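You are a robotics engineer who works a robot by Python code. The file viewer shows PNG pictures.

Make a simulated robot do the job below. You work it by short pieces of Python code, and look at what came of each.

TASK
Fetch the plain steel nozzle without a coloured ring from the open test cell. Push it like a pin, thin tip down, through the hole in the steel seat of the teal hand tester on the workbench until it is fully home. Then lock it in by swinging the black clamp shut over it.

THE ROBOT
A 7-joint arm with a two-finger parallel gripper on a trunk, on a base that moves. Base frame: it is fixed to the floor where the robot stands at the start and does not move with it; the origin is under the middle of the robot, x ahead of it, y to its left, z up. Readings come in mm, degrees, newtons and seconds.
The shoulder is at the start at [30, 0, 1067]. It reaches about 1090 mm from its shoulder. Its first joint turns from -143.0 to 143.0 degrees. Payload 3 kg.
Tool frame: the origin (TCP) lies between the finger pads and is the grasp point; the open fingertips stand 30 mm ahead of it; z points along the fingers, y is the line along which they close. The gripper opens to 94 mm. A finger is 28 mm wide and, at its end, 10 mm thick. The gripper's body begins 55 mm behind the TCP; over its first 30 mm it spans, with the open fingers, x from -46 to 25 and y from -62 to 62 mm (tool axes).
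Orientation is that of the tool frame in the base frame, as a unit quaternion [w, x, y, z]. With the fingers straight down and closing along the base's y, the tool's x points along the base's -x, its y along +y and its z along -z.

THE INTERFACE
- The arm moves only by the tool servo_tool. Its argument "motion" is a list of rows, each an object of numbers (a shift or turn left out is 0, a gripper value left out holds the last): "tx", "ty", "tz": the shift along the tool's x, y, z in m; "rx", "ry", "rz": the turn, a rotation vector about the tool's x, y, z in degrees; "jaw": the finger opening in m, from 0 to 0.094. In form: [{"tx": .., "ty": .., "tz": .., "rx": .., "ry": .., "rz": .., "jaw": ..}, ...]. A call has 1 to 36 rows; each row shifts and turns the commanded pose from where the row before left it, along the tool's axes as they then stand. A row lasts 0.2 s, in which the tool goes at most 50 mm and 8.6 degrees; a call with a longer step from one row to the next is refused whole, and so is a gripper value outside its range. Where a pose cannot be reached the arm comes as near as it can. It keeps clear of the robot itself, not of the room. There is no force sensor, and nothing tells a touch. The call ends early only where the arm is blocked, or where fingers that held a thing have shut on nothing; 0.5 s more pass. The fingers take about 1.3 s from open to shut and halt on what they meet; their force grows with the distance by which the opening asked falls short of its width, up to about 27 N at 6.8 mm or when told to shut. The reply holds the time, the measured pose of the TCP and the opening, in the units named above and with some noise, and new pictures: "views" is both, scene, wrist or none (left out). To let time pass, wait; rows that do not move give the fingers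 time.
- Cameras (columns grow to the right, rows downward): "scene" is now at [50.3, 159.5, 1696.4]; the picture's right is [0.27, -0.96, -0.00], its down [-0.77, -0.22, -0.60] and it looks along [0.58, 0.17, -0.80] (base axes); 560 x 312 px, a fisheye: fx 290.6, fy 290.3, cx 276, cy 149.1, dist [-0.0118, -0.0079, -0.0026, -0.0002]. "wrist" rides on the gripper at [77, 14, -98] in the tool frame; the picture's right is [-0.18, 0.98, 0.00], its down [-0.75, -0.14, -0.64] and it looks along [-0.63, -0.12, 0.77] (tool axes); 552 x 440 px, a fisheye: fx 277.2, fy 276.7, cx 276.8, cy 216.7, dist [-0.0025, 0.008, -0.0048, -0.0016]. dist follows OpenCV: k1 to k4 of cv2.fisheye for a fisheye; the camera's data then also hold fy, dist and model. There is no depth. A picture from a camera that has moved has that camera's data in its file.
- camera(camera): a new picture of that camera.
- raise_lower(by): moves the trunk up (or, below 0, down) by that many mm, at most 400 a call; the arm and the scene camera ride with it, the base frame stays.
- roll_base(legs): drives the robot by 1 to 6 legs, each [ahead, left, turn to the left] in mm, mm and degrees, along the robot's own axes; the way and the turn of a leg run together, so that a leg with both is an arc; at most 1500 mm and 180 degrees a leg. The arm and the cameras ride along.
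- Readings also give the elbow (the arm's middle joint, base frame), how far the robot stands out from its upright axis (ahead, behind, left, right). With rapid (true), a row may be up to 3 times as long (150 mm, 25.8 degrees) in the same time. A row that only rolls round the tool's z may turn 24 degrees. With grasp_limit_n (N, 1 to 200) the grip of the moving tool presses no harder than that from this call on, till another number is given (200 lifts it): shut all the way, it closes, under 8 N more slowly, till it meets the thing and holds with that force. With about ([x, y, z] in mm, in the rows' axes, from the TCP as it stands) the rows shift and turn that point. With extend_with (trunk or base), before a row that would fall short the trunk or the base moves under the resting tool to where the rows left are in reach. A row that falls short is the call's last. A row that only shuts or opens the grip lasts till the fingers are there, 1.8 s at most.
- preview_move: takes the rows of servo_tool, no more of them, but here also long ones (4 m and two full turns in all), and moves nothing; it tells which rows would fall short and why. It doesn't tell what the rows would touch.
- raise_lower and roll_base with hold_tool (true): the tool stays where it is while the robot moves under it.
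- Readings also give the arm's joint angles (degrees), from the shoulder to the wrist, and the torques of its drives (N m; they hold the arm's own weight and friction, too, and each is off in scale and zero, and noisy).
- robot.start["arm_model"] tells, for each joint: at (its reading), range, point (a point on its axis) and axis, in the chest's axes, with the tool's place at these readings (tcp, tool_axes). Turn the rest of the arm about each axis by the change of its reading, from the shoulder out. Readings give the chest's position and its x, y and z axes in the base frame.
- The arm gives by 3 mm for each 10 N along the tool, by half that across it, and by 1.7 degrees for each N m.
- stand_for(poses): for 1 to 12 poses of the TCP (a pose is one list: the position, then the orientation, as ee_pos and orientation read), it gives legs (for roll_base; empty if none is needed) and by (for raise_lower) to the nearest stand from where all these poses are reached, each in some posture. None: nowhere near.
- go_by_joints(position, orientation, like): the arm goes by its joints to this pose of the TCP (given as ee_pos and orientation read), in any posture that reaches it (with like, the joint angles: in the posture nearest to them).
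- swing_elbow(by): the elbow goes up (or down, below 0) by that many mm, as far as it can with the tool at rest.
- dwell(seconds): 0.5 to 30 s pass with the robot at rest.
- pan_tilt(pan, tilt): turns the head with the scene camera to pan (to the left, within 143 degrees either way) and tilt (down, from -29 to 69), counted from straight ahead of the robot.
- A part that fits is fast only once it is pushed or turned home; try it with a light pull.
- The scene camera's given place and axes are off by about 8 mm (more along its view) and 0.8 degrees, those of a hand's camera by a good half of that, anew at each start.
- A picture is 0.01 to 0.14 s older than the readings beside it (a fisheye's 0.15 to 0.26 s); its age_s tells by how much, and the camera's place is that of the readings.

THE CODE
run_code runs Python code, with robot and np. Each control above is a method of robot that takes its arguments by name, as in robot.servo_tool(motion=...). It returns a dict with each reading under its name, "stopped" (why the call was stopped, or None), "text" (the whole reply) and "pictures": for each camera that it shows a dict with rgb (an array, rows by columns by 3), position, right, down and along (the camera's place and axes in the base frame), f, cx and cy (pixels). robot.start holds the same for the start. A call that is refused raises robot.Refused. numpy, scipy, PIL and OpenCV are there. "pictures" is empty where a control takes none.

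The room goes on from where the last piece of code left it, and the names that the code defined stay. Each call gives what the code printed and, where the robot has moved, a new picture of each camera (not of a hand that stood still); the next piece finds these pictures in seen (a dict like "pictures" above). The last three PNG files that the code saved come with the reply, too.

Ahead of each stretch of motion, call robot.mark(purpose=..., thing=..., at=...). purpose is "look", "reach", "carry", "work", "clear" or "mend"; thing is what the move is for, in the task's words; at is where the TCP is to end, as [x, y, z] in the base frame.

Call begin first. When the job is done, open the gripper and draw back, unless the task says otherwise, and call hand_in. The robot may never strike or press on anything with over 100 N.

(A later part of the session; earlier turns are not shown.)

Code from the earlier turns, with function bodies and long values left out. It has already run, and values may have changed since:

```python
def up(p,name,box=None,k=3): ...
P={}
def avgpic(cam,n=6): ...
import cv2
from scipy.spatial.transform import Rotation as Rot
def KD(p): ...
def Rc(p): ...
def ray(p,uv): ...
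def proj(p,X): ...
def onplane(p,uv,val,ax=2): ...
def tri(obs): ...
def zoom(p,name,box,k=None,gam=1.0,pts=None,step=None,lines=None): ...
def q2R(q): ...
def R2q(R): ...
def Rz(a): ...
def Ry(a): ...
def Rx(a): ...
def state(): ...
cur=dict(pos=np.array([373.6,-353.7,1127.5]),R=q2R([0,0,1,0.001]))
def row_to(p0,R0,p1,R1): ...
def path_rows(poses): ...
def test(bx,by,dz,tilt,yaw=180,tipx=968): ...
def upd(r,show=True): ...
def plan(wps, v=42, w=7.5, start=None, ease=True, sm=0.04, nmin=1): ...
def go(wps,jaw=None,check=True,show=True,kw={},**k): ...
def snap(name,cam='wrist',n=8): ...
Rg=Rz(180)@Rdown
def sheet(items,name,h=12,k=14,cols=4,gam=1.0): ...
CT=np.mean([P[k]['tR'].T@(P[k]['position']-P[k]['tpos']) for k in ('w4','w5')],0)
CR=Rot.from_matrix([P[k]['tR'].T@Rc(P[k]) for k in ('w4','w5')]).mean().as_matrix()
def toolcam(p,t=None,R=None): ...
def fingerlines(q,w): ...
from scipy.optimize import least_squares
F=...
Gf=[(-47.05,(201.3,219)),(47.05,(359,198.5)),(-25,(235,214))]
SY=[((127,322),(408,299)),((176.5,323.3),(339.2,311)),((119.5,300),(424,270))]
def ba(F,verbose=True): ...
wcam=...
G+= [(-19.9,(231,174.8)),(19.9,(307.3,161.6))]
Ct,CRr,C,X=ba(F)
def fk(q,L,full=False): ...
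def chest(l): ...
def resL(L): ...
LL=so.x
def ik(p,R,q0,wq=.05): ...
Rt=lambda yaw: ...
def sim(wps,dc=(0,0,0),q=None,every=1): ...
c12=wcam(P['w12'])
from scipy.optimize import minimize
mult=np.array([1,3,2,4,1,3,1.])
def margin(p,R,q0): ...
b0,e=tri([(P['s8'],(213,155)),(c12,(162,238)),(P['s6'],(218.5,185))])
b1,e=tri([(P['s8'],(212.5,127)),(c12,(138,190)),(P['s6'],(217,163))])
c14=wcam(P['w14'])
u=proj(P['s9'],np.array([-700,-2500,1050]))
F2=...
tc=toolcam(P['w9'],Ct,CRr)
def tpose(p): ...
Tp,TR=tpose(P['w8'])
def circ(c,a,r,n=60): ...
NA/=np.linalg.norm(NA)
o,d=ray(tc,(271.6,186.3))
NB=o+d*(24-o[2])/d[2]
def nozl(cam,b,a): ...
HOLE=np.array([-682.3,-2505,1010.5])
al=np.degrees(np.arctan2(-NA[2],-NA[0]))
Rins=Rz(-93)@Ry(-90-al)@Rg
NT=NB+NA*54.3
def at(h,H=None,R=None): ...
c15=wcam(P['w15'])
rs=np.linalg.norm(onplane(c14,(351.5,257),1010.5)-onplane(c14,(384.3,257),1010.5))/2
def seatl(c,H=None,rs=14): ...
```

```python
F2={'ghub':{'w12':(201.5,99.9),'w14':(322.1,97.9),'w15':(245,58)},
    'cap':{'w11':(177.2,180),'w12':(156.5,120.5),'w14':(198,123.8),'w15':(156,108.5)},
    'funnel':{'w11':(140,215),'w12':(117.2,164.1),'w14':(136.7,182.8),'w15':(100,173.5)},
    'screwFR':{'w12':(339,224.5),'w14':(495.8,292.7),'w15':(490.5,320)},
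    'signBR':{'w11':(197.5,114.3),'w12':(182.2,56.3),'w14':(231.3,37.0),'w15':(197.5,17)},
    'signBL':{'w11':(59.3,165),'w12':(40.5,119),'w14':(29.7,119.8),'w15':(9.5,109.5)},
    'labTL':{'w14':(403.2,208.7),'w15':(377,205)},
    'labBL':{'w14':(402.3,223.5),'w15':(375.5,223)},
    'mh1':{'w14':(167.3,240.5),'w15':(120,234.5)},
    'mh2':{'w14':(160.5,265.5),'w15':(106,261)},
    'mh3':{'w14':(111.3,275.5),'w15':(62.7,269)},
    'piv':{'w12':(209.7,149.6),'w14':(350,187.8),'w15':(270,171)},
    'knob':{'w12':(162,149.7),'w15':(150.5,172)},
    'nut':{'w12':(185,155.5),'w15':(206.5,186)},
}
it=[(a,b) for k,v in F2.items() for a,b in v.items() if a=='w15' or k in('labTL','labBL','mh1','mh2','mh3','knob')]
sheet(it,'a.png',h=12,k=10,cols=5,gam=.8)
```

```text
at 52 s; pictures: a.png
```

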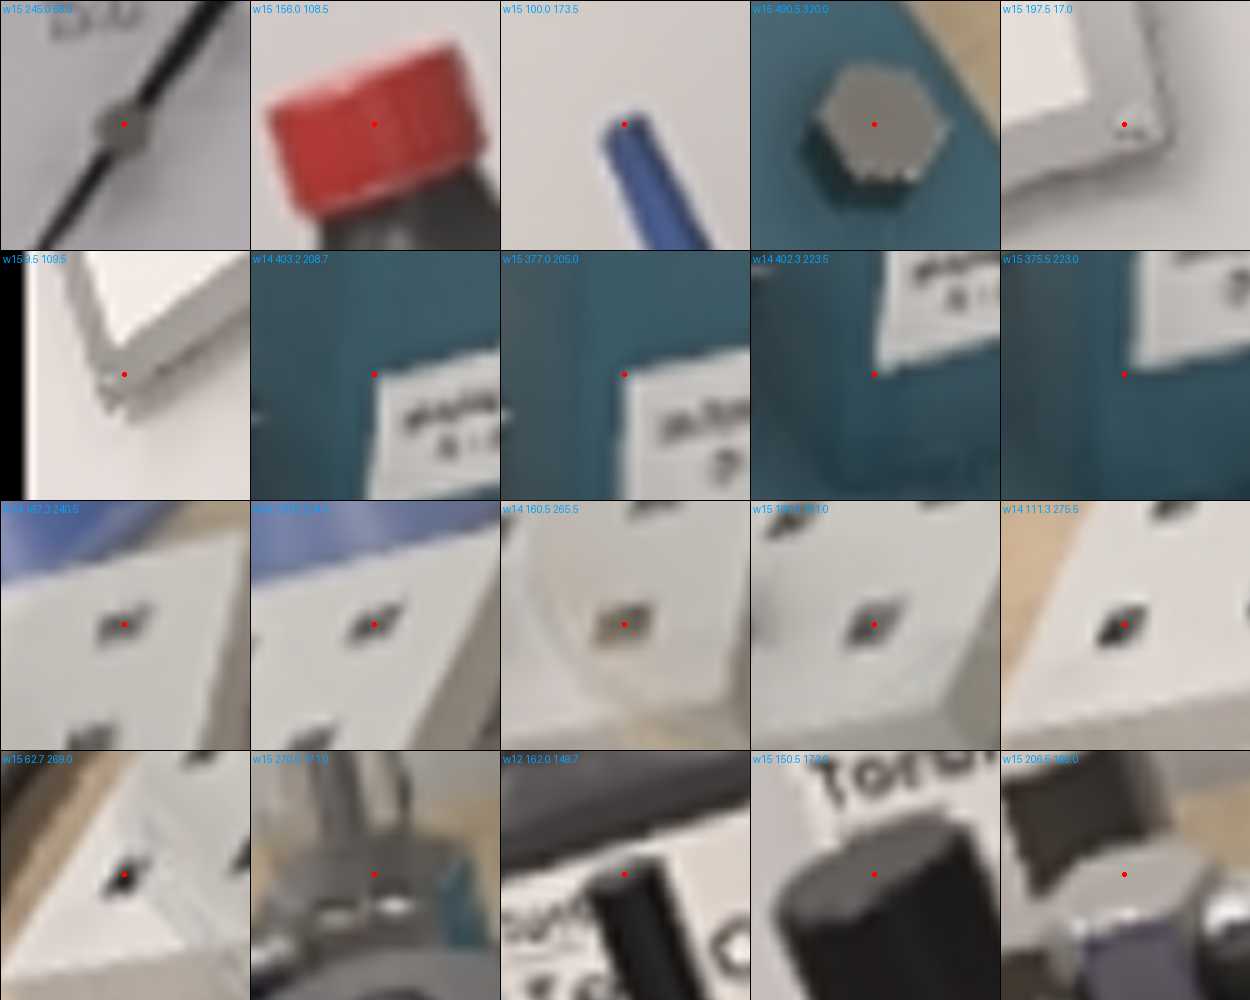

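```python
F2['ghub']['w15']=(244.9,58.4);F2['cap']['w15']=(156.3,109);F2['funnel']['w15']=(100.1,173.4);F2['screwFR']['w15']=(491.3,319.7);F2['signBR']['w15']=(198.2,17.1);F2['signBL']['w15']=(8.2,111.1)
F2['labTL']={'w14':(403.5,208.8),'w15':(376.9,205)};F2['labBL']={'w14':(402.4,223.5),'w15':(376.3,222.6)}
F2['mh1']={'w14':(167.3,240.4),'w15':(120,234.4)};F2['mh2']={'w14':(160.3,265.6),'w15':(105.9,261)};F2['mh3']={'w14':(110.9,275.7),'w15':(62.6,269.4)}
F2['knob']={'w12':(162,149.7),'w15':(150.1,171.5)};F2['nut']['w15']=(207,186.5);F2['piv']['w15']=(270.5,171.2)
RIM={'w14':[(351.3,258),(353.3,251.8),(357.5,248.6),(362,245.9),(366,245.2),(372,246),(377,247.8),(382,251),(384.3,257),(382.8,262.8),(379,266),(375,268),(370,269),(361,267.5),(355,263.7)],
     'w15':[(277.5,257.3),(273,260.5),(269.7,264.5),(267.4,270),(267.6,276),(270.3,280.2),(274.5,283.3),(279,285.2),(285,286.5)],
     'w12':[(207.6,188.3),(210,185),(210.5,190.6),(215,190.2),(221,188)]}
def ba2(F,RIM,H0,ref,sp=(.5,.1)):
    names=list(F); views=sorted({a for v in F.values() for a in v}|set(RIM)); nv=len(views)
    X0=[tri([(wcam(P[a]),b) for a,b in F[n].items()])[0] for n in names]
    x0=np.r_[Ct-CT,0,.4,0,13,0.7,[23,40,-62,23,22,-62,22,47,-55],np.zeros(6*nv),H0,15.8,np.ravel(X0)]
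    TP={v:tpose(P[v]) for v in views}
    def cams(x):
        t=CT+x[:3]; R=Rot.from_rotvec(x[3:6],degrees=True).as_matrix()@CR; C={};T={}
        for i,v in enumerate(views):
            d=x[17+6*i:23+6*i]; TR=Rot.from_rotvec(d[3:],degrees=True).as_matrix()@TP[v][1]; Tp=TP[v][0]+d[:3]
            C[v]=toolcam(P[v],Tp+TR@t,TR@R); T[v]=(Tp,TR)
        return t,R,C,T
    k=17+6*nv
    def res(x):
        t,R,C,T=cams(x); q=toolcam(P['w4'],t,R); o=[x[:3]/4,x[3:6]/.45,[(x[6]-13.5)/1,x[7]/.5]]
        for y,uv in G: o.append((proj(q,[x[6],y+np.sign(y)*x[7],30])-uv)/.5)
        for y,uv in Gf: o.append((proj(q,[-x[6],y+np.sign(y)*x[7],30])-uv)/np.array([.7,2.5]))
        for i,(a,b) in enumerate(SY):
            S=x[8+3*i:11+3*i]; o+= [(proj(q,S*[1,-1,1])-a)/.5,(proj(q,S)-b)/.5,[(S[0]-25)/10]]
        for i in range(nv): o.append(x[17+6*i:23+6*i]/np.array([sp[0]]*3+[sp[1]]*3))
        Xs=x[k+4:].reshape(-1,3)
        for v in views:
            idx=[i for i,n in enumerate(names) if v in F[n]]
            if idx: o.append(((np.atleast_2d(proj(C[v],Xs[idx]))-[F[names[i]][v] for i in idx])/.4).ravel())
        for v,pp in RIM.items():
            for uv in pp:
                Y=onplane(C[v],uv,x[k+2]); d=Y-x[k:k+3]; o.append((proj(C[v],x[k:k+3]+d/np.linalg.norm(d)*x[k+3])-uv)/.5)
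        return np.concatenate(o)
    so=least_squares(res,x0,loss='soft_l1',max_nfev=15); x=so.x; cov=np.linalg.pinv(so.jac.T@so.jac)
    def rel(x):
        t,R,C,T=cams(x); Tp,TR=T[ref]
        o,d=ray(toolcam(P['w4'],t,R),(271.6,186.3)); nb=o+d*np.linalg.norm(NB-Ct)
        return x[k:k+3]-(Tp+TR@(nb+NA*54.3))
    J=np.array([(rel(x+1e-3*e)-rel(x))/1e-3 for e in np.eye(len(x))]).T
    t,R,C,T=cams(x)
    print('d',x[:8],'hole',x[k:k+4],'rms',so.fun.std(),np.abs(so.fun).max()); print('pose corr',dict(zip(views,x[17:k].reshape(-1,6).round(2).tolist())))
    print('hole - tip',rel(x),'sd',np.sqrt(np.diag(J@cov@J.T)))
    return rel(x),dict(zip(names,x[k+4:].reshape(-1,3))),x[k:k+4],C
Fall={**{k:v for k,v in F.items() if k not in('back','stem','groove','tip')},**F2}
rel,X2,HH,C2=ba2(Fall,RIM,HOLE,'w15')
for k in ('piv','knob','nut','screwFR'): print(k,X2[k])
zoom(P['w15'],'a.png',(255,245,315,295),gam=.7,lines=seatl(C2['w15'],HH[:3],HH[3]))
zoom(P['w15'],'b.png',(125,150,245,250),gam=.6)
```

```text
d [ 5.29  3.03 -1.2  -0.12  0.48 -0.11 13.42  0.78] hole [ -682.53 -2505.73  1010.78    15.97] rms 0.47492584631293894 2.9073876015034728
pose corr {'w11': [-0.2, -0.02, -0.13, 0.06, 0.05, -0.13], 'w12': [0.03, -0.22, 0.17, -0.0, 0.01, -0.01], 'w14': [0.9, 0.74, -0.13, -0.08, -0.04, 0.08], 'w15': [-0.31, -0.13, 0.13, 0.01, -0.02, -0.02], 'w4': [0.02, -0.21, 0.08, 0.0, -0.02, 0.0], 'w5': [0.25, 0.34, -0.29, 0.06, -0.03, -0.01], 'w6': [-0.29, -0.1, 0.14, -0.06, 0.04, -0.02]}
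hole - tip [-0.61 -2.88 -9.66] sd [0.3  0.92 0.9 ]
piv [ -679.65 -2550.1   1062.35]
knob [ -598.54 -2541.86  1084.72]
nut [ -634.11 -2545.54  1062.36]
screwFR [ -872.15 -2479.68   904.12]
a.png u=254.5+X/20, v=244.5+Y/20
b.png u=124.5+X/10, v=149.5+Y/10
at 52 s; pictures: a.png, b.png
```

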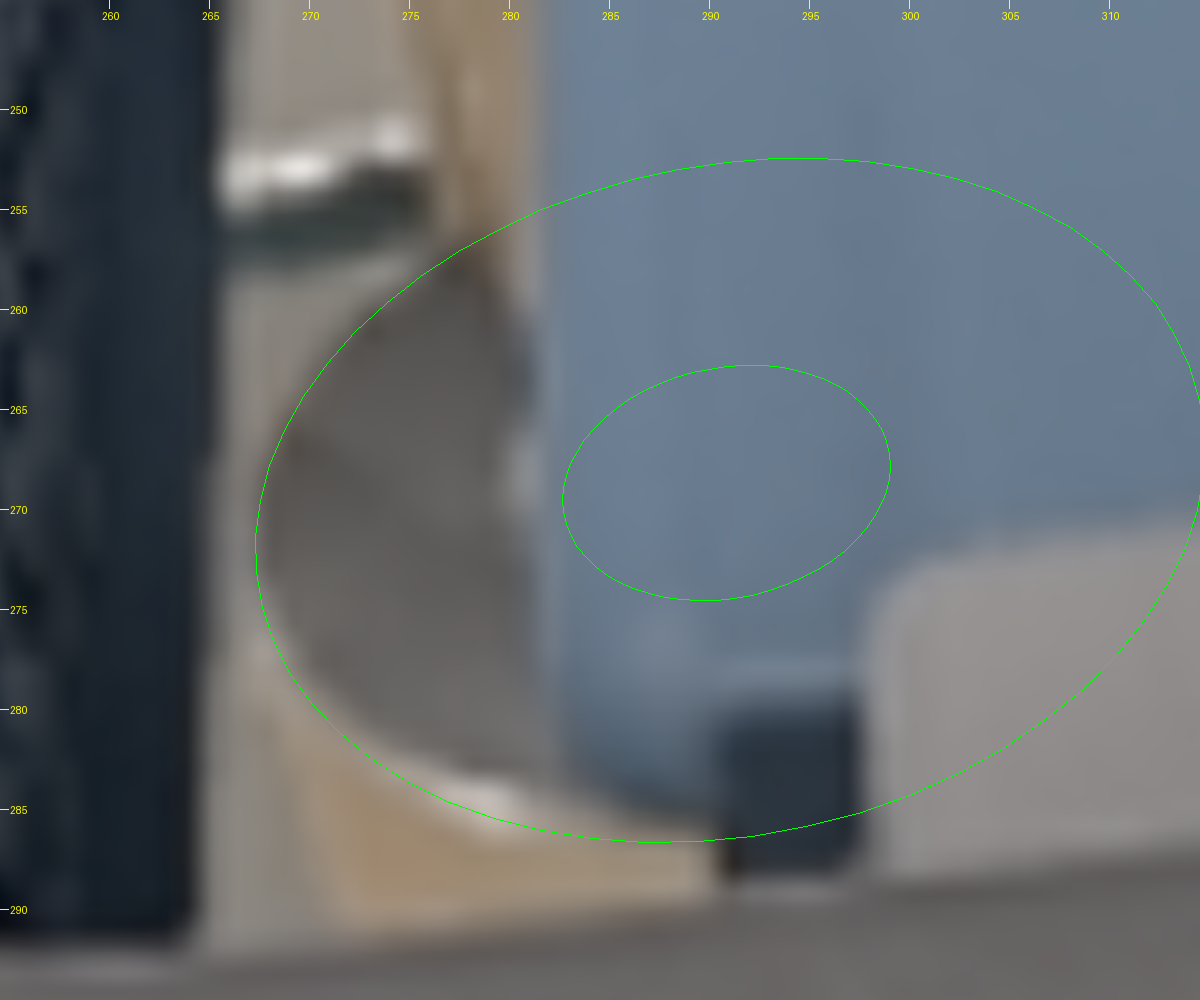

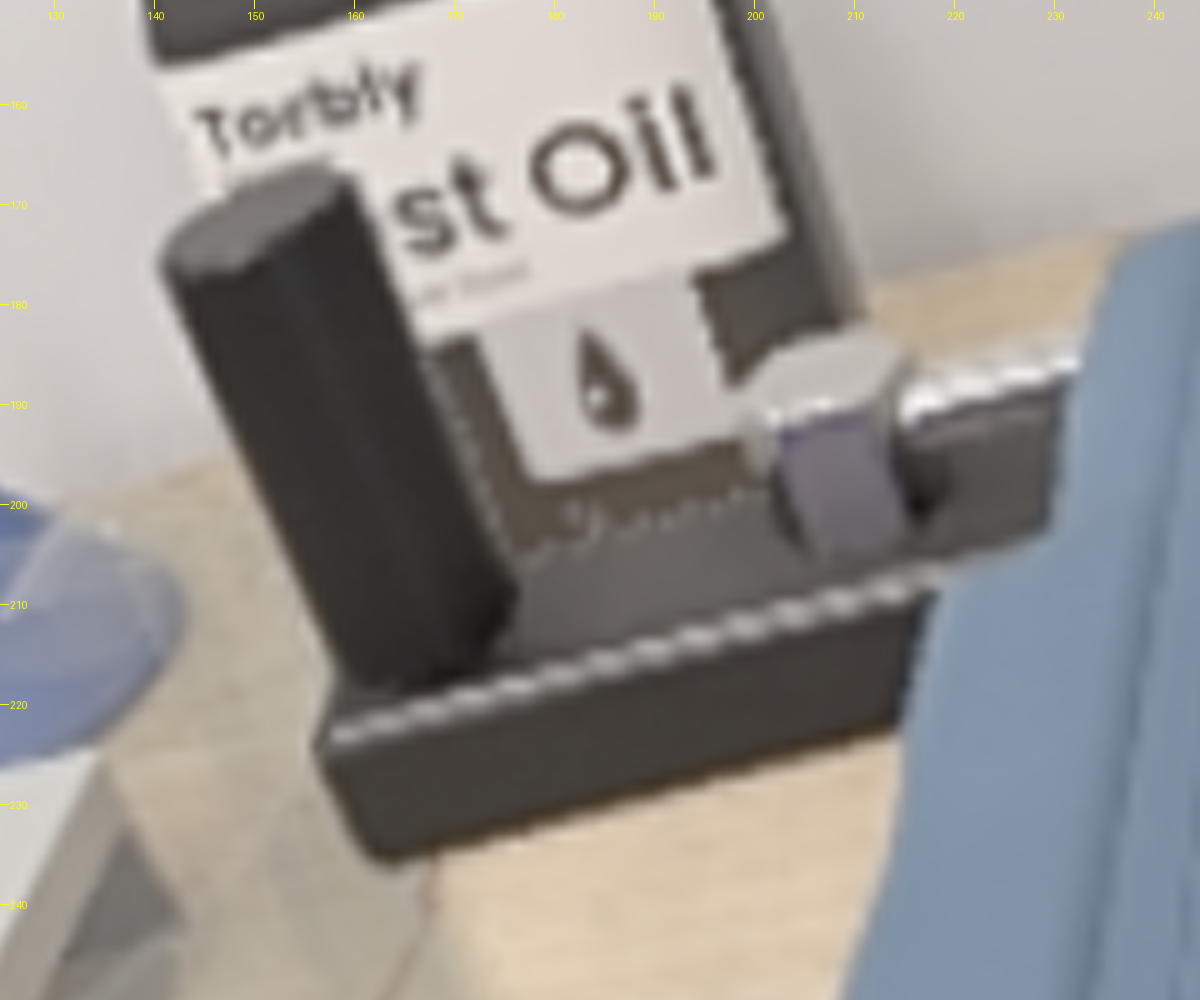

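```python
Tp,TR=tpose(P['w15']); print('tpose',Tp,cur['pos'],(TR@NA)*57.3,(cur['R']@NA)*57.3)
HOLE=Tp+TR@NT+rel+[-.25,0,0]; print(HOLE)
def status(n=None):
    if n: Tp,TR=tpose(P[n])
    else: Tp,TR=cur['pos'],cur['R']
    print(n,'tip-hole',Tp+TR@NT-HOLE,'lean deg',(TR@NA)[:2]*57.3)
cur['pos'],cur['R']=Tp,TR
robot.mark(purpose="carry", thing="plain steel nozzle", at=at(1).tolist())
r=go([(at(1),Rins)],v=5)
snap('w16'); status(); status('w16')
zoom(P['w16'],'a.png',(235,165,325,300),gam=.7,lines=seatl(wcam(P['w16']),HOLE,16)+nozl(tc,NB,NA)[::5])
```

```text
tpose [ -679.96 -2479.73  1066.67] [ -678.9 -2480.3  1067.4] [ -0.19   0.15 -57.3 ] [ -0.24   0.2  -57.3 ]
[ -682.49 -2505.8   1010.54]
stopped: None | time_s: 52.8 | ee_pos: [-678.7, -2484.2, 1059.5] | orientation: [0.534, 0.464, -0.488, 0.511] | opening: 15.5 | joint angles: [7.8, 16.7, -30.8, 27.4, 45.3, -22.9, -157.5] | joint torques: [-1.32, -19.07, 3.09, -1.43, 0.68, -1.52, -0.1] | elbow: [-589.1, -2114.7, 1209.2] | joints allow a turn about the tool's z of: [360.0, -10.0] | trunk travel left (down, up): [-75.0, 315.0] | robot x, y, heading: [-720.9, -1743.4, -92.2] | stands out: [772.0, 289.0, 252.0, 261.0] | chest position: [-720.5, -1745.0, 1070.1] | chest axes: [[-0.0325, -0.9995, -0.0028], [0.9995, -0.0325, -0.0013], [0.0012, -0.0029, 1.0]] | head pan, tilt: [0.1, 36.0]
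None tip-hole [ 2.63 -1.67  2.52] lean deg [0.19 0.07]
w16 tip-hole [ 0.84 -0.12  0.78] lean deg [0.21 0.21]
a.png u=234.5+X/7, v=164.5+Y/7
at 53 s; pictures: scene, wrist, a.png
```

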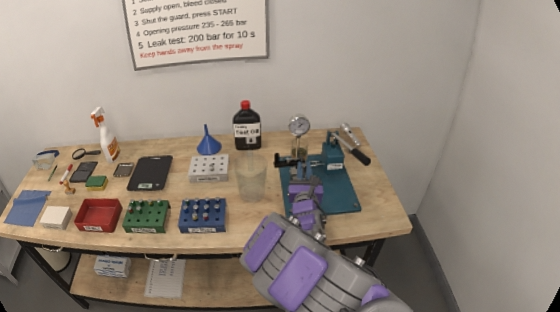

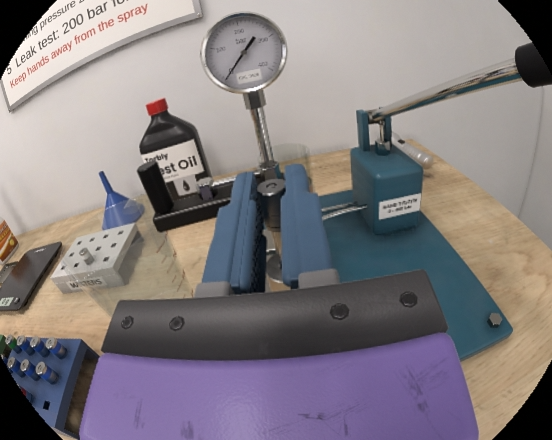

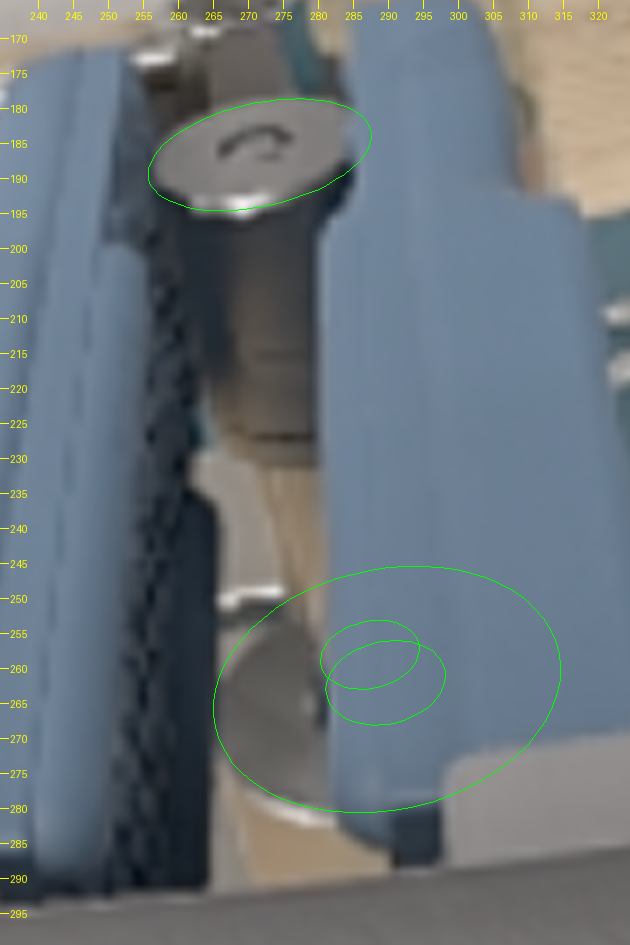

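```python
for i in range(3):
    p=robot.camera(camera='wrist')['pictures']['wrist']; print(tpose(p)[0],p['age_s'])
snap('w16'); status('w16')
def track(a,b,uv,guess,h=7):
    A=cv2.cvtColor(P[a]['rgb'].astype(np.float32),cv2.COLOR_RGB2GRAY);B=cv2.cvtColor(P[b]['rgb'].astype(np.float32),cv2.COLOR_RGB2GRAY)
    nrm=lambda z:(z-z.mean())/z.std()
    T=nrm(cv2.getRectSubPix(A,(2*h+1,)*2,tuple(map(float,uv))))
    f=lambda g:((nrm(cv2.getRectSubPix(B,(2*h+1,)*2,(float(g[0]),float(g[1]))))-T)**2).mean()
    g=min([np.array(guess)+[i,j] for i in range(-4,5) for j in range(-4,5)],key=f)
    so=minimize(f,g,method='Nelder-Mead',options={'initial_simplex':[g,g+[.5,0],g+[0,.5]]}); return so.x,so.fun
def addview(n,prev,keys=('ghub','cap','funnel','screwFR','signBR','labTL','labBL','mh1','mh2','mh3','knob','nut')):
    c=wcam(P[n])
    for k in keys:
        if prev not in Fall[k]: continue
        gs=proj(c,X2[k]); uv,e=track(prev,n,Fall[k][prev],gs)
        print(k,(uv-gs).round(1),round(e,2),end='; ')
        if e<.25: Fall[k][n]=tuple(uv)
    print()
addview('w16','w15')
zoom(P['w16'],'a.png',(255,240,315,295),gam=.7,lines=seatl(wcam(P['w16']),HOLE,16))
```

```text
[ -680.53 -2482.77  1057.82] 0.216
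[ -680.53 -2482.77  1057.82] 0.216
[ -680.53 -2482.77  1057.82] 0.216
w16 tip-hole [ 0.84 -0.12  0.78] lean deg [0.21 0.21]
ghub [0.2 4.3] 0.03; cap [-0.1  2.1] 0.01; funnel [-0.1  1.7] 0.0; screwFR [-2.8  1.3] 0.03; signBR [-0.7  2.3] 0.04; labTL [-1.5  2.6] 0.02; labBL [-1.7  2.1] 0.01; mh1 [0.3 1.8] 0.03; mh2 [0.7 1.6] 0.04; mh3 [0.5 1.8] 0.12; knob [3.5 2.9] 0.12; nut [1.3 3.7] 0.14; 
a.png u=254.5+X/18, v=239.5+Y/18
at 53 s; pictures: a.png
```

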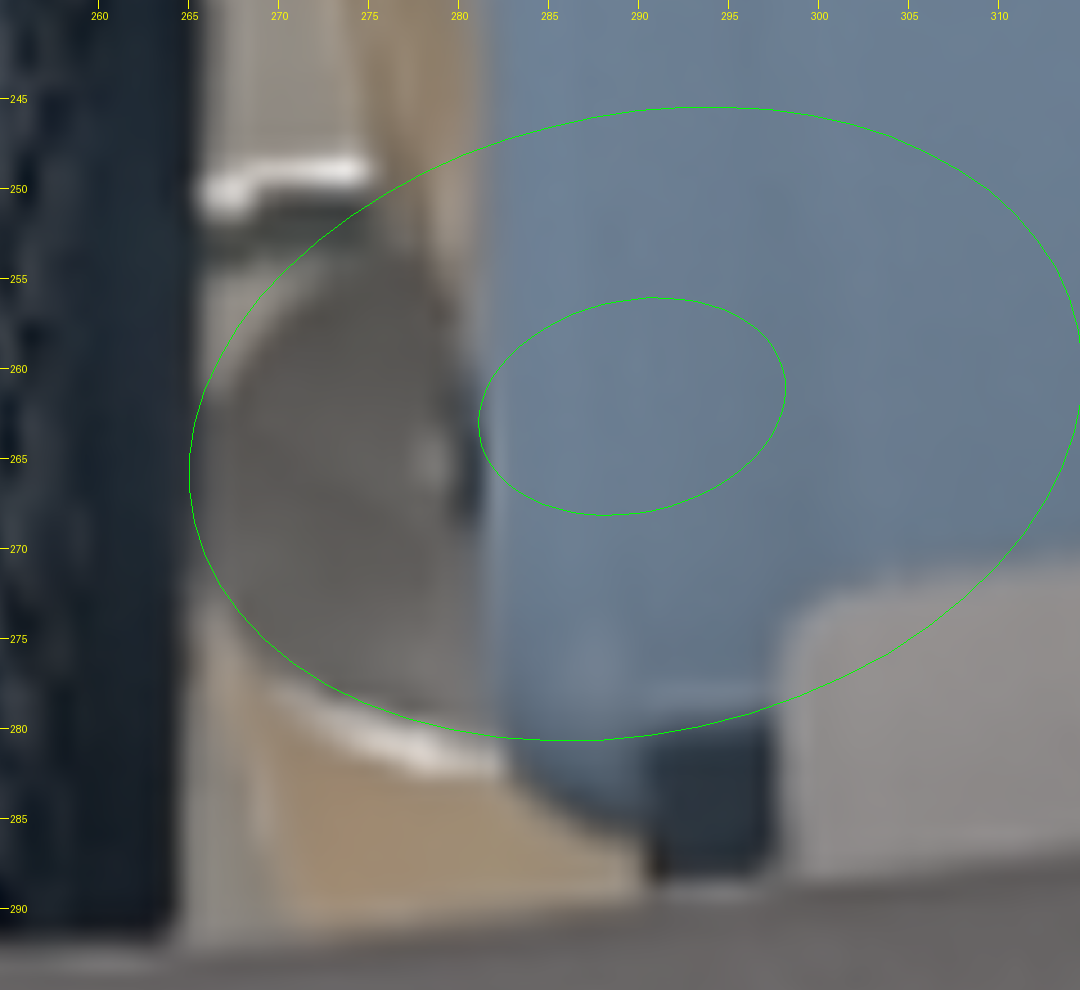

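```python
for k in Fall: Fall[k].pop('w16',None)
upd(robot.dwell(seconds=0.5))
snap('w16',n=4); status(); status('w16')
addview('w16','w15')
zoom(P['w16'],'a.png',(255,240,315,295),gam=.7,lines=seatl(wcam(P['w16']),HOLE,16))
```

```text
stopped: None | time_s: 53.3 | ee_pos: [-679.0, -2483.9, 1059.3] | orientation: [0.534, 0.464, -0.488, 0.511] | opening: 15.5 | joint angles: [7.8, 16.7, -30.8, 27.4, 45.3, -22.9, -157.5] | joint torques: [-1.58, -18.18, 3.38, -1.35, 0.75, -1.47, -0.14] | elbow: [-589.1, -2114.7, 1209.2] | trunk travel left (down, up): [-75.0, 315.0] | robot x, y, heading: [-720.9, -1743.4, -92.2] | stands out: [772.0, 289.0, 252.0, 261.0] | chest position: [-720.5, -1744.9, 1070.1] | chest axes: [[-0.0325, -0.9995, -0.0026], [0.9995, -0.0325, -0.0013], [0.0012, -0.0027, 1.0]] | head pan, tilt: [0.1, 36.0]
None tip-hole [ 2.33 -1.37  2.32] lean deg [0.19 0.07]
w16 tip-hole [0.47 0.26 0.58] lean deg [0.19 0.25]
ghub [0.6 2.4] 0.04; cap [0.2 1.4] 0.01; funnel [-0.   1.2] 0.0; screwFR [-0.9  1.6] 0.06; signBR [-0.4  1.5] 0.05; labTL [-0.2  2.2] 0.02; labBL [-0.3  1.7] 0.01; mh1 [0.3 1.4] 0.02; mh2 [0.4 1.5] 0.06; mh3 [0.3 1.6] 0.19; knob [3.  1.2] 0.06; nut [0.8 2.9] 0.25; 
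a.png u=254.5+X/18, v=239.5+Y/18
at 53 s; pictures: scene, wrist, a.png
```

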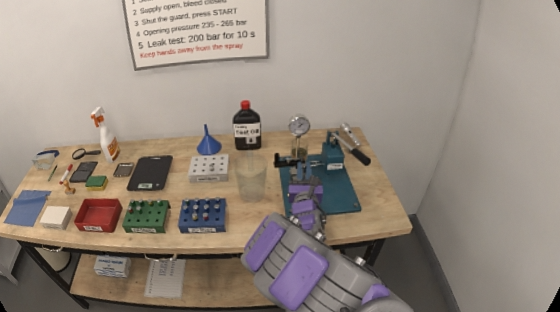

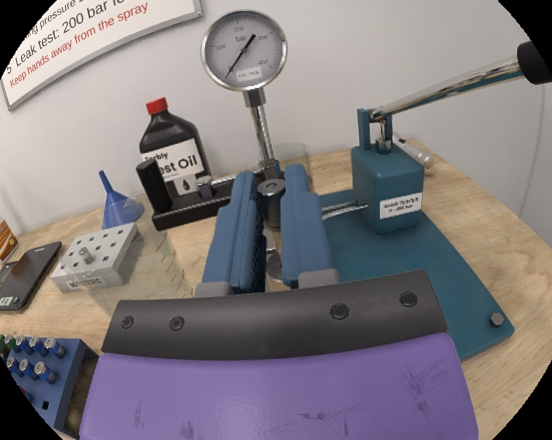

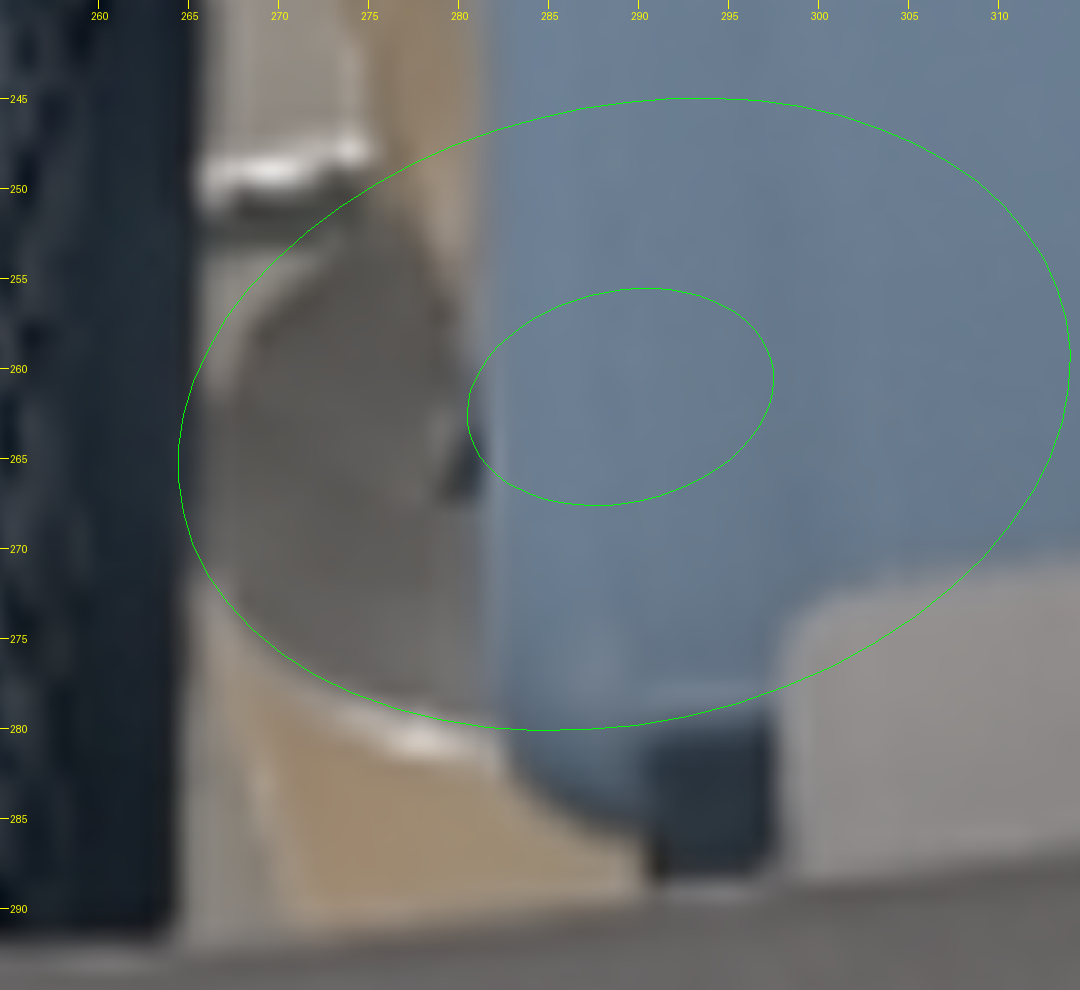

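```python
RIM['w16']=[(276,251.7),(272.5,254.2),(269,257.5),(266.8,262),(266.8,274),(271,277.7),(275,280),(279,281.3)]
for k in ('knob','nut'): Fall[k].pop('w16',None)
for sp in ((.5,.1),(1.2,.2)):
    rel,X2,HH,C2=ba2(Fall,RIM,HOLE,'w16',sp)
for k in ('w0','w4','w5','w6','w7','w8','w9','w10','w11','w12','w14','w15','w16'):
    p=P[k]
    if 'tpos' in p: print(k,p['tR'].T@(p['position']-p['tpos']),Rot.from_matrix(p['tR'].T@Rc(p)@CR.T).as_rotvec(degrees=True))
```

```text
d [ 5.33  2.93 -0.96 -0.14  0.42 -0.13 13.4   0.74] hole [ -682.53 -2506.17  1009.83    15.97] rms 0.4798734200557436 2.9009044864665157
pose corr {'w11': [-0.19, -0.04, -0.1, 0.04, 0.06, -0.12], 'w12': [-0.02, -0.12, 0.06, 0.01, 0.0, -0.0], 'w14': [1.14, 0.91, -0.17, -0.03, -0.06, 0.11], 'w15': [-0.37, -0.07, -0.31, 0.04, -0.0, -0.03], 'w16': [0.04, -0.22, 1.22, -0.04, 0.01, -0.02], 'w4': [0.09, -0.23, 0.1, 0.0, -0.04, 0.0], 'w5': [0.26, 0.42, -0.27, 0.06, -0.03, -0.01], 'w6': [-0.41, -0.12, 0.14, -0.06, 0.04, -0.03]}
hole - tip [-0.56 -0.39 -2.55] sd [0.3  0.89 0.86]
d [ 5.35  2.96 -0.63 -0.12  0.34 -0.13 13.38  0.68] hole [ -682.45 -2506.46  1009.28    15.96] rms 0.39969237675311653 2.8548756384311247
pose corr {'w11': [-0.55, -0.12, -0.12, 0.01, 0.07, -0.13], 'w12': [-0.17, -0.39, 0.18, 0.03, -0.01, -0.0], 'w14': [1.39, 1.1, -0.27, -0.05, -0.05, 0.1], 'w15': [-0.35, -0.11, -0.62, 0.05, -0.01, -0.05], 'w16': [0.1, -0.22, 0.96, -0.04, 0.02, -0.05], 'w4': [0.24, -0.48, 0.14, 0.04, -0.08, -0.02], 'w5': [0.37, 0.68, -0.4, 0.01, -0.01, 0.0], 'w6': [-0.68, -0.15, 0.24, -0.06, 0.05, -0.03]}
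hole - tip [-0.54 -0.45 -2.72] sd [0.33 1.11 1.05]
w4 [ 78.21  14.28 -96.7 ] [0.03 0.07 0.1 ]
w5 [ 78.    14.15 -96.99] [-0.03 -0.07 -0.1 ]
w6 [ 77.14  14.06 -95.44] [0.14 0.12 0.03]
w7 [ 77.54  15.   -96.81] [-0.02  0.17 -0.01]
w8 [ 77.65  14.2  -94.83] [0.03 0.02 0.05]
w9 [ 77.31  14.9  -97.54] [-0.04  0.02  0.01]
w10 [ 75.1   14.85 -97.78] [ 0.08 -0.1   0.03]
w11 [ 76.66  14.03 -98.05] [ 0.17 -0.08 -0.09]
w12 [ 76.76  13.58 -97.19] [ 0.   -0.05  0.04]
w14 [ 76.01  14.59 -97.39] [-0.13 -0.13 -0.09]
w15 [ 77.33  15.48 -97.46] [0.06 0.04 0.06]
w16 [ 76.9   16.22 -98.13] [ 0.03 -0.18 -0.  ]
at 53 s; pictures: none, as the robot has not moved
```

```python
HOLE=cur['pos']+cur['R']@NT+rel+[-.2,0,0]; print(HOLE)
def shift(ds,**kw):
    R=cur['R']; rows=[]
    for d in ds:
        t=R.T@np.array(d,float)/1000; rows.append(dict(tx=float(t[0]),ty=float(t[1]),tz=float(t[2])))
    return upd(robot.servo_tool(motion=rows,**kw))
def pnp(n,prev):
    c0=wcam(P[n]); obs=[]
    for k in ('ghub','cap','funnel','screwFR','signBR','labTL','labBL','mh1','mh2','mh3'):
        if prev not in Fall[k]: continue
        gs=proj(c0,X2[k]); uv,e=track(prev,n,Fall[k][prev],gs)
        if e<.25: Fall[k][n]=tuple(uv); obs.append(k)
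    def cam(x): return toolcam(c0,c0['position']+x[:3],Rot.from_rotvec(x[3:],degrees=True).as_matrix()@Rc(c0))
    so=least_squares(lambda x:np.r_[((proj(cam(x),np.array([X2[k] for k in obs]))-[Fall[k][n] for k in obs])/.4).ravel(),x[:3]/2,x[3:]/.3],np.zeros(6),loss='soft_l1')
    c=cam(so.x); TR=Rc(c)@CRr.T; Tp=c['position']-TR@Ct
    print(n,len(obs),'corr',so.x,'vis tip-hole',Tp+TR@NT-HH[:3],'lean',(TR@NA)[:2]*57.3); return c
pnp('w16','w15')
robot.mark(purpose="work", thing="plain steel nozzle", at=at(-30).tolist())
shift([[-.7,-.4,-2],[0,0,-3],[0,0,-4],[0,0,-4],[0,0,-4],[0,0,0]])
snap('w17',n=4); status(); c17=pnp('w17','w16')
zoom(P['w17'],'a.png',(235,165,325,290),gam=.7,lines=seatl(c17,HH[:3],16)+nozl(tc,NB,NA)[::5])
```

```text
[ -680.9  -2507.62  1010.14]
w16 10 corr [ 0.4  -0.67  0.78  0.01  0.08 -0.13] vis tip-hole [0.39 0.24 2.59] lean [0.11 0.26]
stopped: None | time_s: 54.6 | ee_pos: [-680.0, -2484.0, 1042.8] | orientation: [0.534, 0.463, -0.487, 0.512] | opening: 15.5 | joint angles: [8.3, 17.6, -30.6, 27.2, 45.7, -23.7, -158.6] | joint torques: [-1.2, -16.3, 3.35, 3.08, 0.86, -0.21, -0.17] | elbow: [-593.4, -2125.6, 1195.5] | joints allow a turn about the tool's z of: [360.0, -10.0] | trunk travel left (down, up): [-75.0, 315.0] | robot x, y, heading: [-720.9, -1743.4, -92.2] | stands out: [772.0, 289.0, 252.0, 261.0] | chest position: [-720.3, -1745.2, 1070.1] | chest axes: [[-0.0325, -0.9995, -0.0029], [0.9995, -0.0325, -0.0015], [0.0014, -0.003, 1.0]] | head pan, tilt: [0.1, 36.0]
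None tip-hole [ -0.19   0.21 -13.71] lean deg [ 0.24 -0.1 ]
w17 10 corr [-0.83 -0.14  1.86  0.09  0.07 -0.18] vis tip-hole [  0.47  -0.24 -12.56] lean [0.16 0.01]
a.png u=234.5+X/8, v=164.5+Y/8
at 55 s; pictures: scene, wrist, a.png
```

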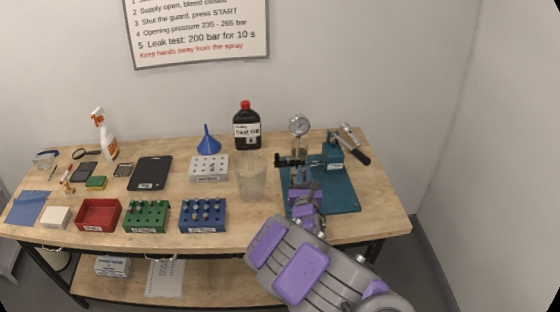

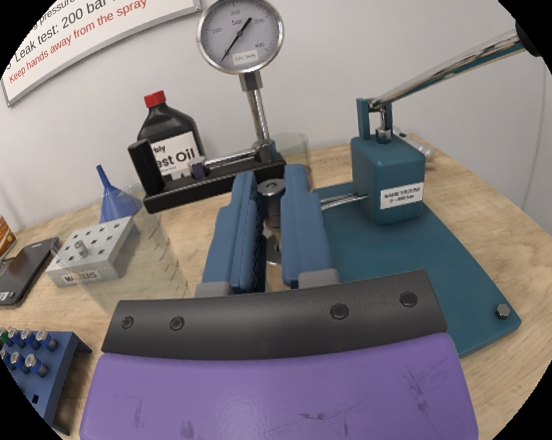

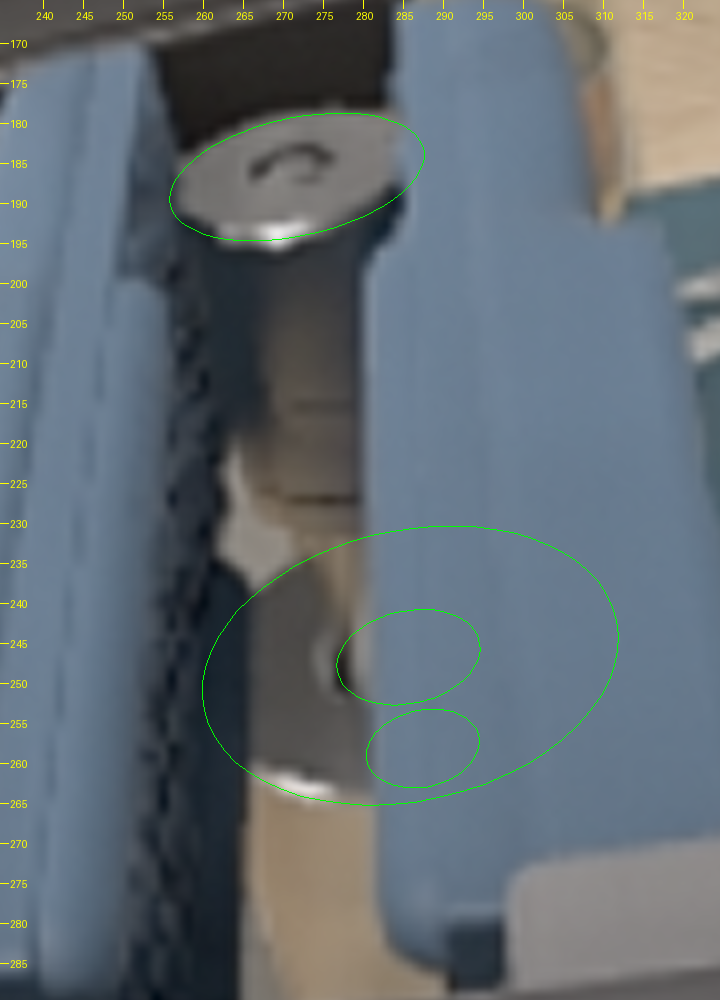

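```python
def jac(q):
    c,A=chest(cur['r']); q=np.array(q,float); J=[]
    f=lambda q:(lambda p,R:A@(p+R@NB))(*fk(q,LL))
    for i in range(7):
        d=np.zeros(7); d[i]=.01; J.append((f(q+d)-f(q))/1000/np.radians(.01)/mult[i])
    return np.array(J)
print(jac(cur['r']['joint angles']))
shift([[-.2,0,-4],[0,0,-5],[0,0,-4],[0,0,-3],[0,0,-2],[0,0,0]])
snap('w18',n=4); status(); c18=pnp('w18','w17')
zoom(P['w18'],'a.png',(235,165,325,290),gam=.7,lines=seatl(c18,HH[:3],16)+nozl(tc,NB,NA)[::5])
```

```text
[[-0.73 -0.04  0.  ]
 [ 0.01  0.08 -0.69]
 [-0.36 -0.06  0.09]
 [-0.36  0.16 -0.23]
 [-0.27  0.02  0.1 ]
 [-0.1   0.01 -0.26]
 [-0.01  0.   -0.  ]]
stopped: None | time_s: 55.9 | ee_pos: [-680.7, -2483.6, 1027.5] | orientation: [0.535, 0.463, -0.487, 0.512] | opening: 15.5 | joint angles: [9.1, 18.5, -30.4, 26.9, 45.8, -24.4, -160.0] | joint torques: [0.46, -5.49, 3.5, 10.4, 0.81, 4.08, -0.11] | elbow: [-596.4, -2126.6, 1183.5] | joints allow a turn about the tool's z of: [360.0, -10.0] | trunk travel left (down, up): [-75.0, 315.0] | robot x, y, heading: [-720.9, -1743.5, -92.2] | stands out: [772.0, 289.0, 252.0, 261.0] | chest position: [-721.3, -1745.4, 1069.7] | chest axes: [[-0.0324, -0.9995, -0.0024], [0.9995, -0.0324, -0.0019], [0.0018, -0.0025, 1.0]] | head pan, tilt: [0.1, 36.0]
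None tip-hole [ -0.96   0.57 -28.99] lean deg [ 0.18 -0.16]
w18 9 corr [-0.7   0.57  1.82  0.33 -0.09 -0.16] vis tip-hole [  0.17  -0.4  -29.91] lean [0.19 0.1 ]
a.png u=234.5+X/8, v=164.5+Y/8
at 56 s; pictures: scene, wrist, a.png
```

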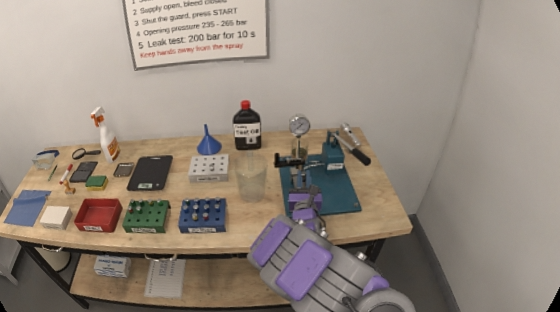

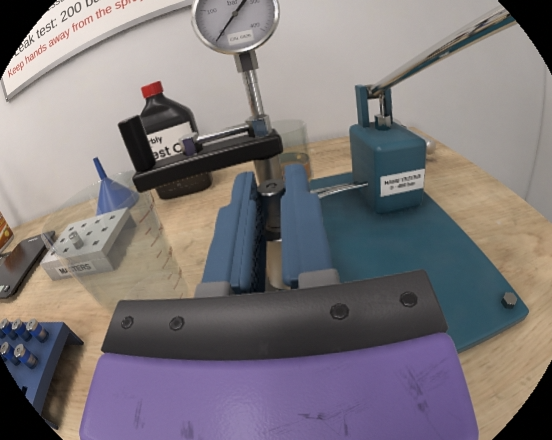

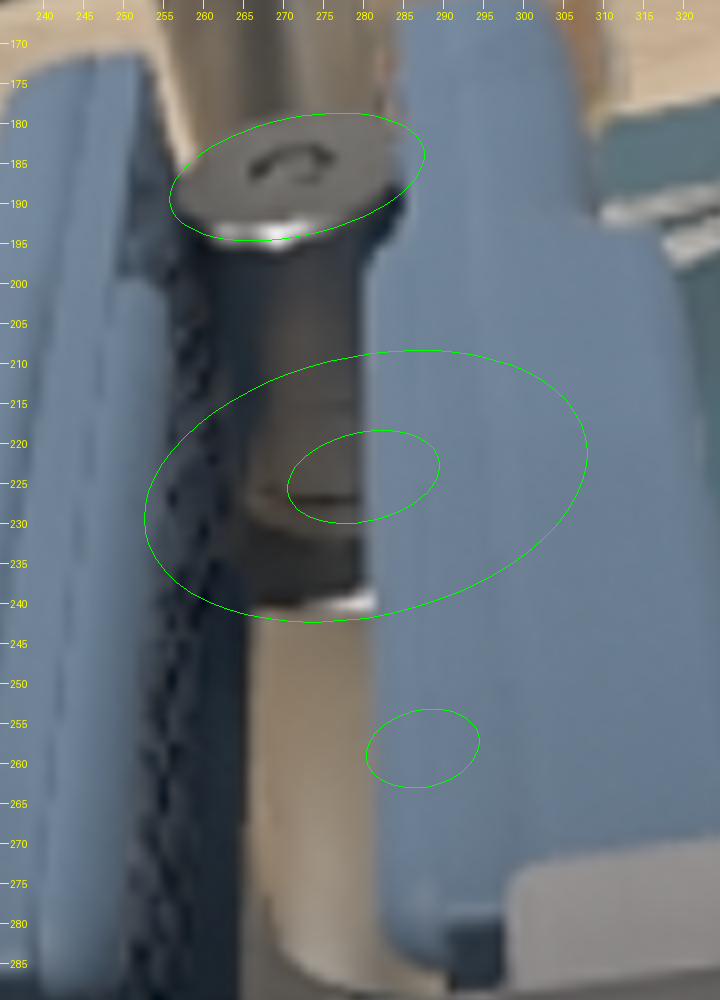

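```python
shift([[0,0,-1],[0,0,-1],[0,0,0]])
snap('w19',n=4); status(); c19=pnp('w19','w18')
def prof(n,u=(272,279),v=(175,250)):
    return P[n]['rgb'][v[0]:v[1],u[0]:u[1]].mean((1,2))
for n in ('w18','w19'): print(n,prof(n,v=(224,246)).round(),prof(n,(266,272),(188,199)).round())
zoom(P['w19'],'a.png',(235,165,325,290),gam=.6)
```

```text
stopped: None | time_s: 56.6 | ee_pos: [-680.7, -2483.6, 1027.4] | orientation: [0.536, 0.462, -0.485, 0.513] | opening: 15.5 | joint angles: [9.3, 18.6, -30.4, 26.8, 45.8, -24.6, -160.3] | joint torques: [0.77, 5.64, 2.83, 16.2, 0.4, 8.19, -0.19] | elbow: [-598.2, -2127.9, 1185.1] | joints allow a turn about the tool's z of: [360.0, -10.0] | trunk travel left (down, up): [-75.0, 315.0] | robot x, y, heading: [-720.9, -1743.4, -92.2] | stands out: [772.0, 289.0, 252.0, 261.0] | chest position: [-720.9, -1742.8, 1069.8] | chest axes: [[-0.0325, -0.9995, -0.0017], [0.9995, -0.0325, -0.002], [0.002, -0.0018, 1.0]] | head pan, tilt: [0.1, 36.0]
None tip-hole [ -0.99   0.33 -28.97] lean deg [ 0.11 -0.45]
w19 9 corr [-1.09 -0.27  2.58  0.06  0.03 -0.09] vis tip-hole [ -0.05  -0.59 -29.9 ] lean [ 0.13 -0.37]
w18 [47. 47. 43. 21. 34. 42. 42. 41. 29. 25. 24. 25. 25. 23. 22. 39. 89. 84. 80. 80. 81. 82.] [ 75.  75.  72.  68.  81. 166. 170. 112.  36.  23.  27.]
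w19 [50. 50. 44. 22. 35. 43. 43. 42. 26. 19. 19. 19. 19. 18. 22. 47. 99. 86. 78. 78. 79. 80.] [ 72.  71.  68.  64.  77. 162. 165. 109.  35.  23.  27.]
a.png u=234.5+X/8, v=164.5+Y/8
at 57 s; pictures: scene, wrist, a.png
```

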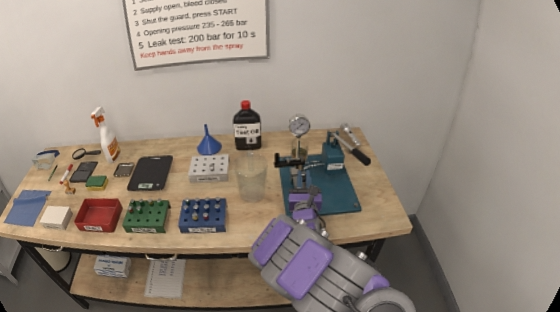

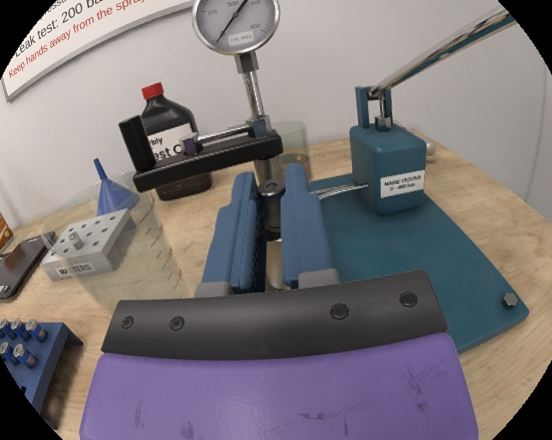

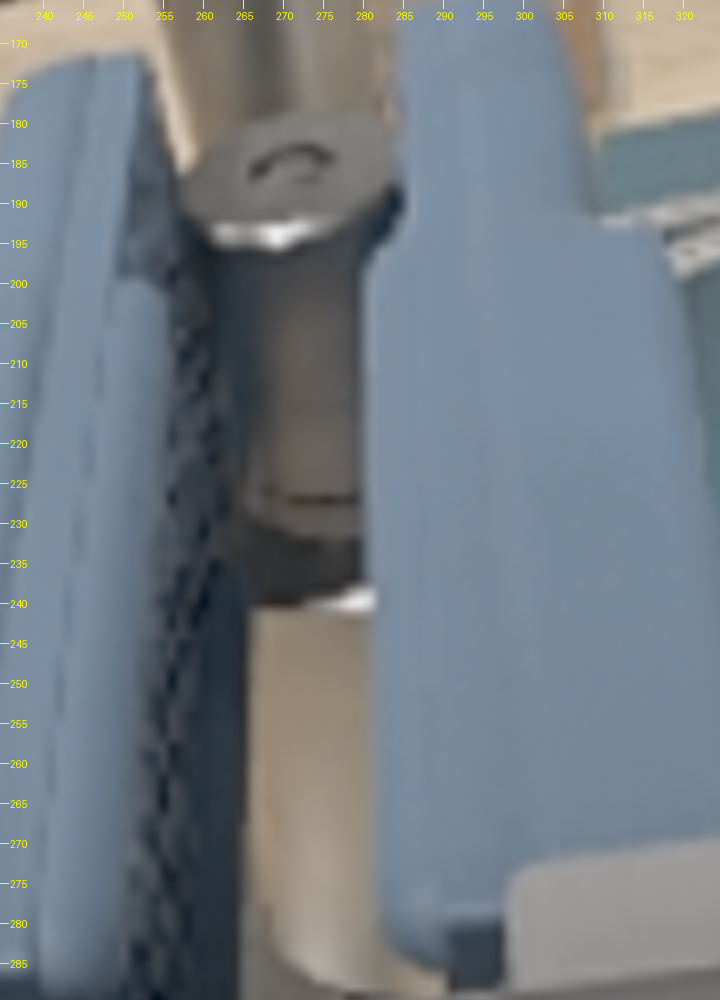

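```python
robot.mark(purpose="work", thing="plain steel nozzle", at=cur['pos'].tolist())
r=shift([[0,0,2.5],[0,0,2.0],[0,0,0],[0,0,0]])
snap('w20',n=4); status(); c20=pnp('w20','w19')
for n in ('w19','w20'): print(n,prof(n,v=(224,246)).round(),prof(n,(266,272),(188,199)).round())
print('force up on tool',(r['joint torques'][5]+1.5)/.26)
```

```text
stopped: None | time_s: 57.5 | ee_pos: [-680.7, -2483.7, 1027.6] | orientation: [0.534, 0.464, -0.487, 0.512] | opening: 15.5 | joint angles: [9.0, 18.4, -30.4, 26.9, 45.9, -24.3, -160.0] | joint torques: [-1.05, -14.02, 3.51, 4.82, 1.06, 0.53, -0.15] | elbow: [-599.0, -2129.3, 1189.5] | joints allow a turn about the tool's z of: [360.0, -10.0] | trunk travel left (down, up): [-75.0, 315.0] | robot x, y, heading: [-721.0, -1743.4, -92.2] | stands out: [772.0, 289.0, 252.0, 261.0] | chest position: [-722.2, -1744.7, 1069.8] | chest axes: [[-0.0326, -0.9995, -0.0028], [0.9995, -0.0326, -0.0018], [0.0017, -0.0028, 1.0]] | head pan, tilt: [0.1, 36.0]
None tip-hole [ -0.92   0.56 -28.93] lean deg [ 0.18 -0.04]
w20 9 corr [0.5  0.38 0.96 0.07 0.03 0.01] vis tip-hole [ -0.01  -0.39 -29.8 ] lean [0.16 0.16]
w19 [50. 50. 44. 22. 35. 43. 43. 42. 26. 19. 19. 19. 19. 18. 22. 47. 99. 86. 78. 78. 79. 80.] [ 72.  71.  68.  64.  77. 162. 165. 109.  35.  23.  27.]
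w20 [47. 47. 42. 21. 33. 41. 41. 40. 29. 24. 24. 25. 24. 23. 21. 38. 88. 83. 79. 80. 80. 81.] [ 80.  81.  80.  78.  89. 167. 168. 110.  35.  22.  27.]
force up on tool 7.807692307692308
at 58 s; pictures: scene, wrist
```

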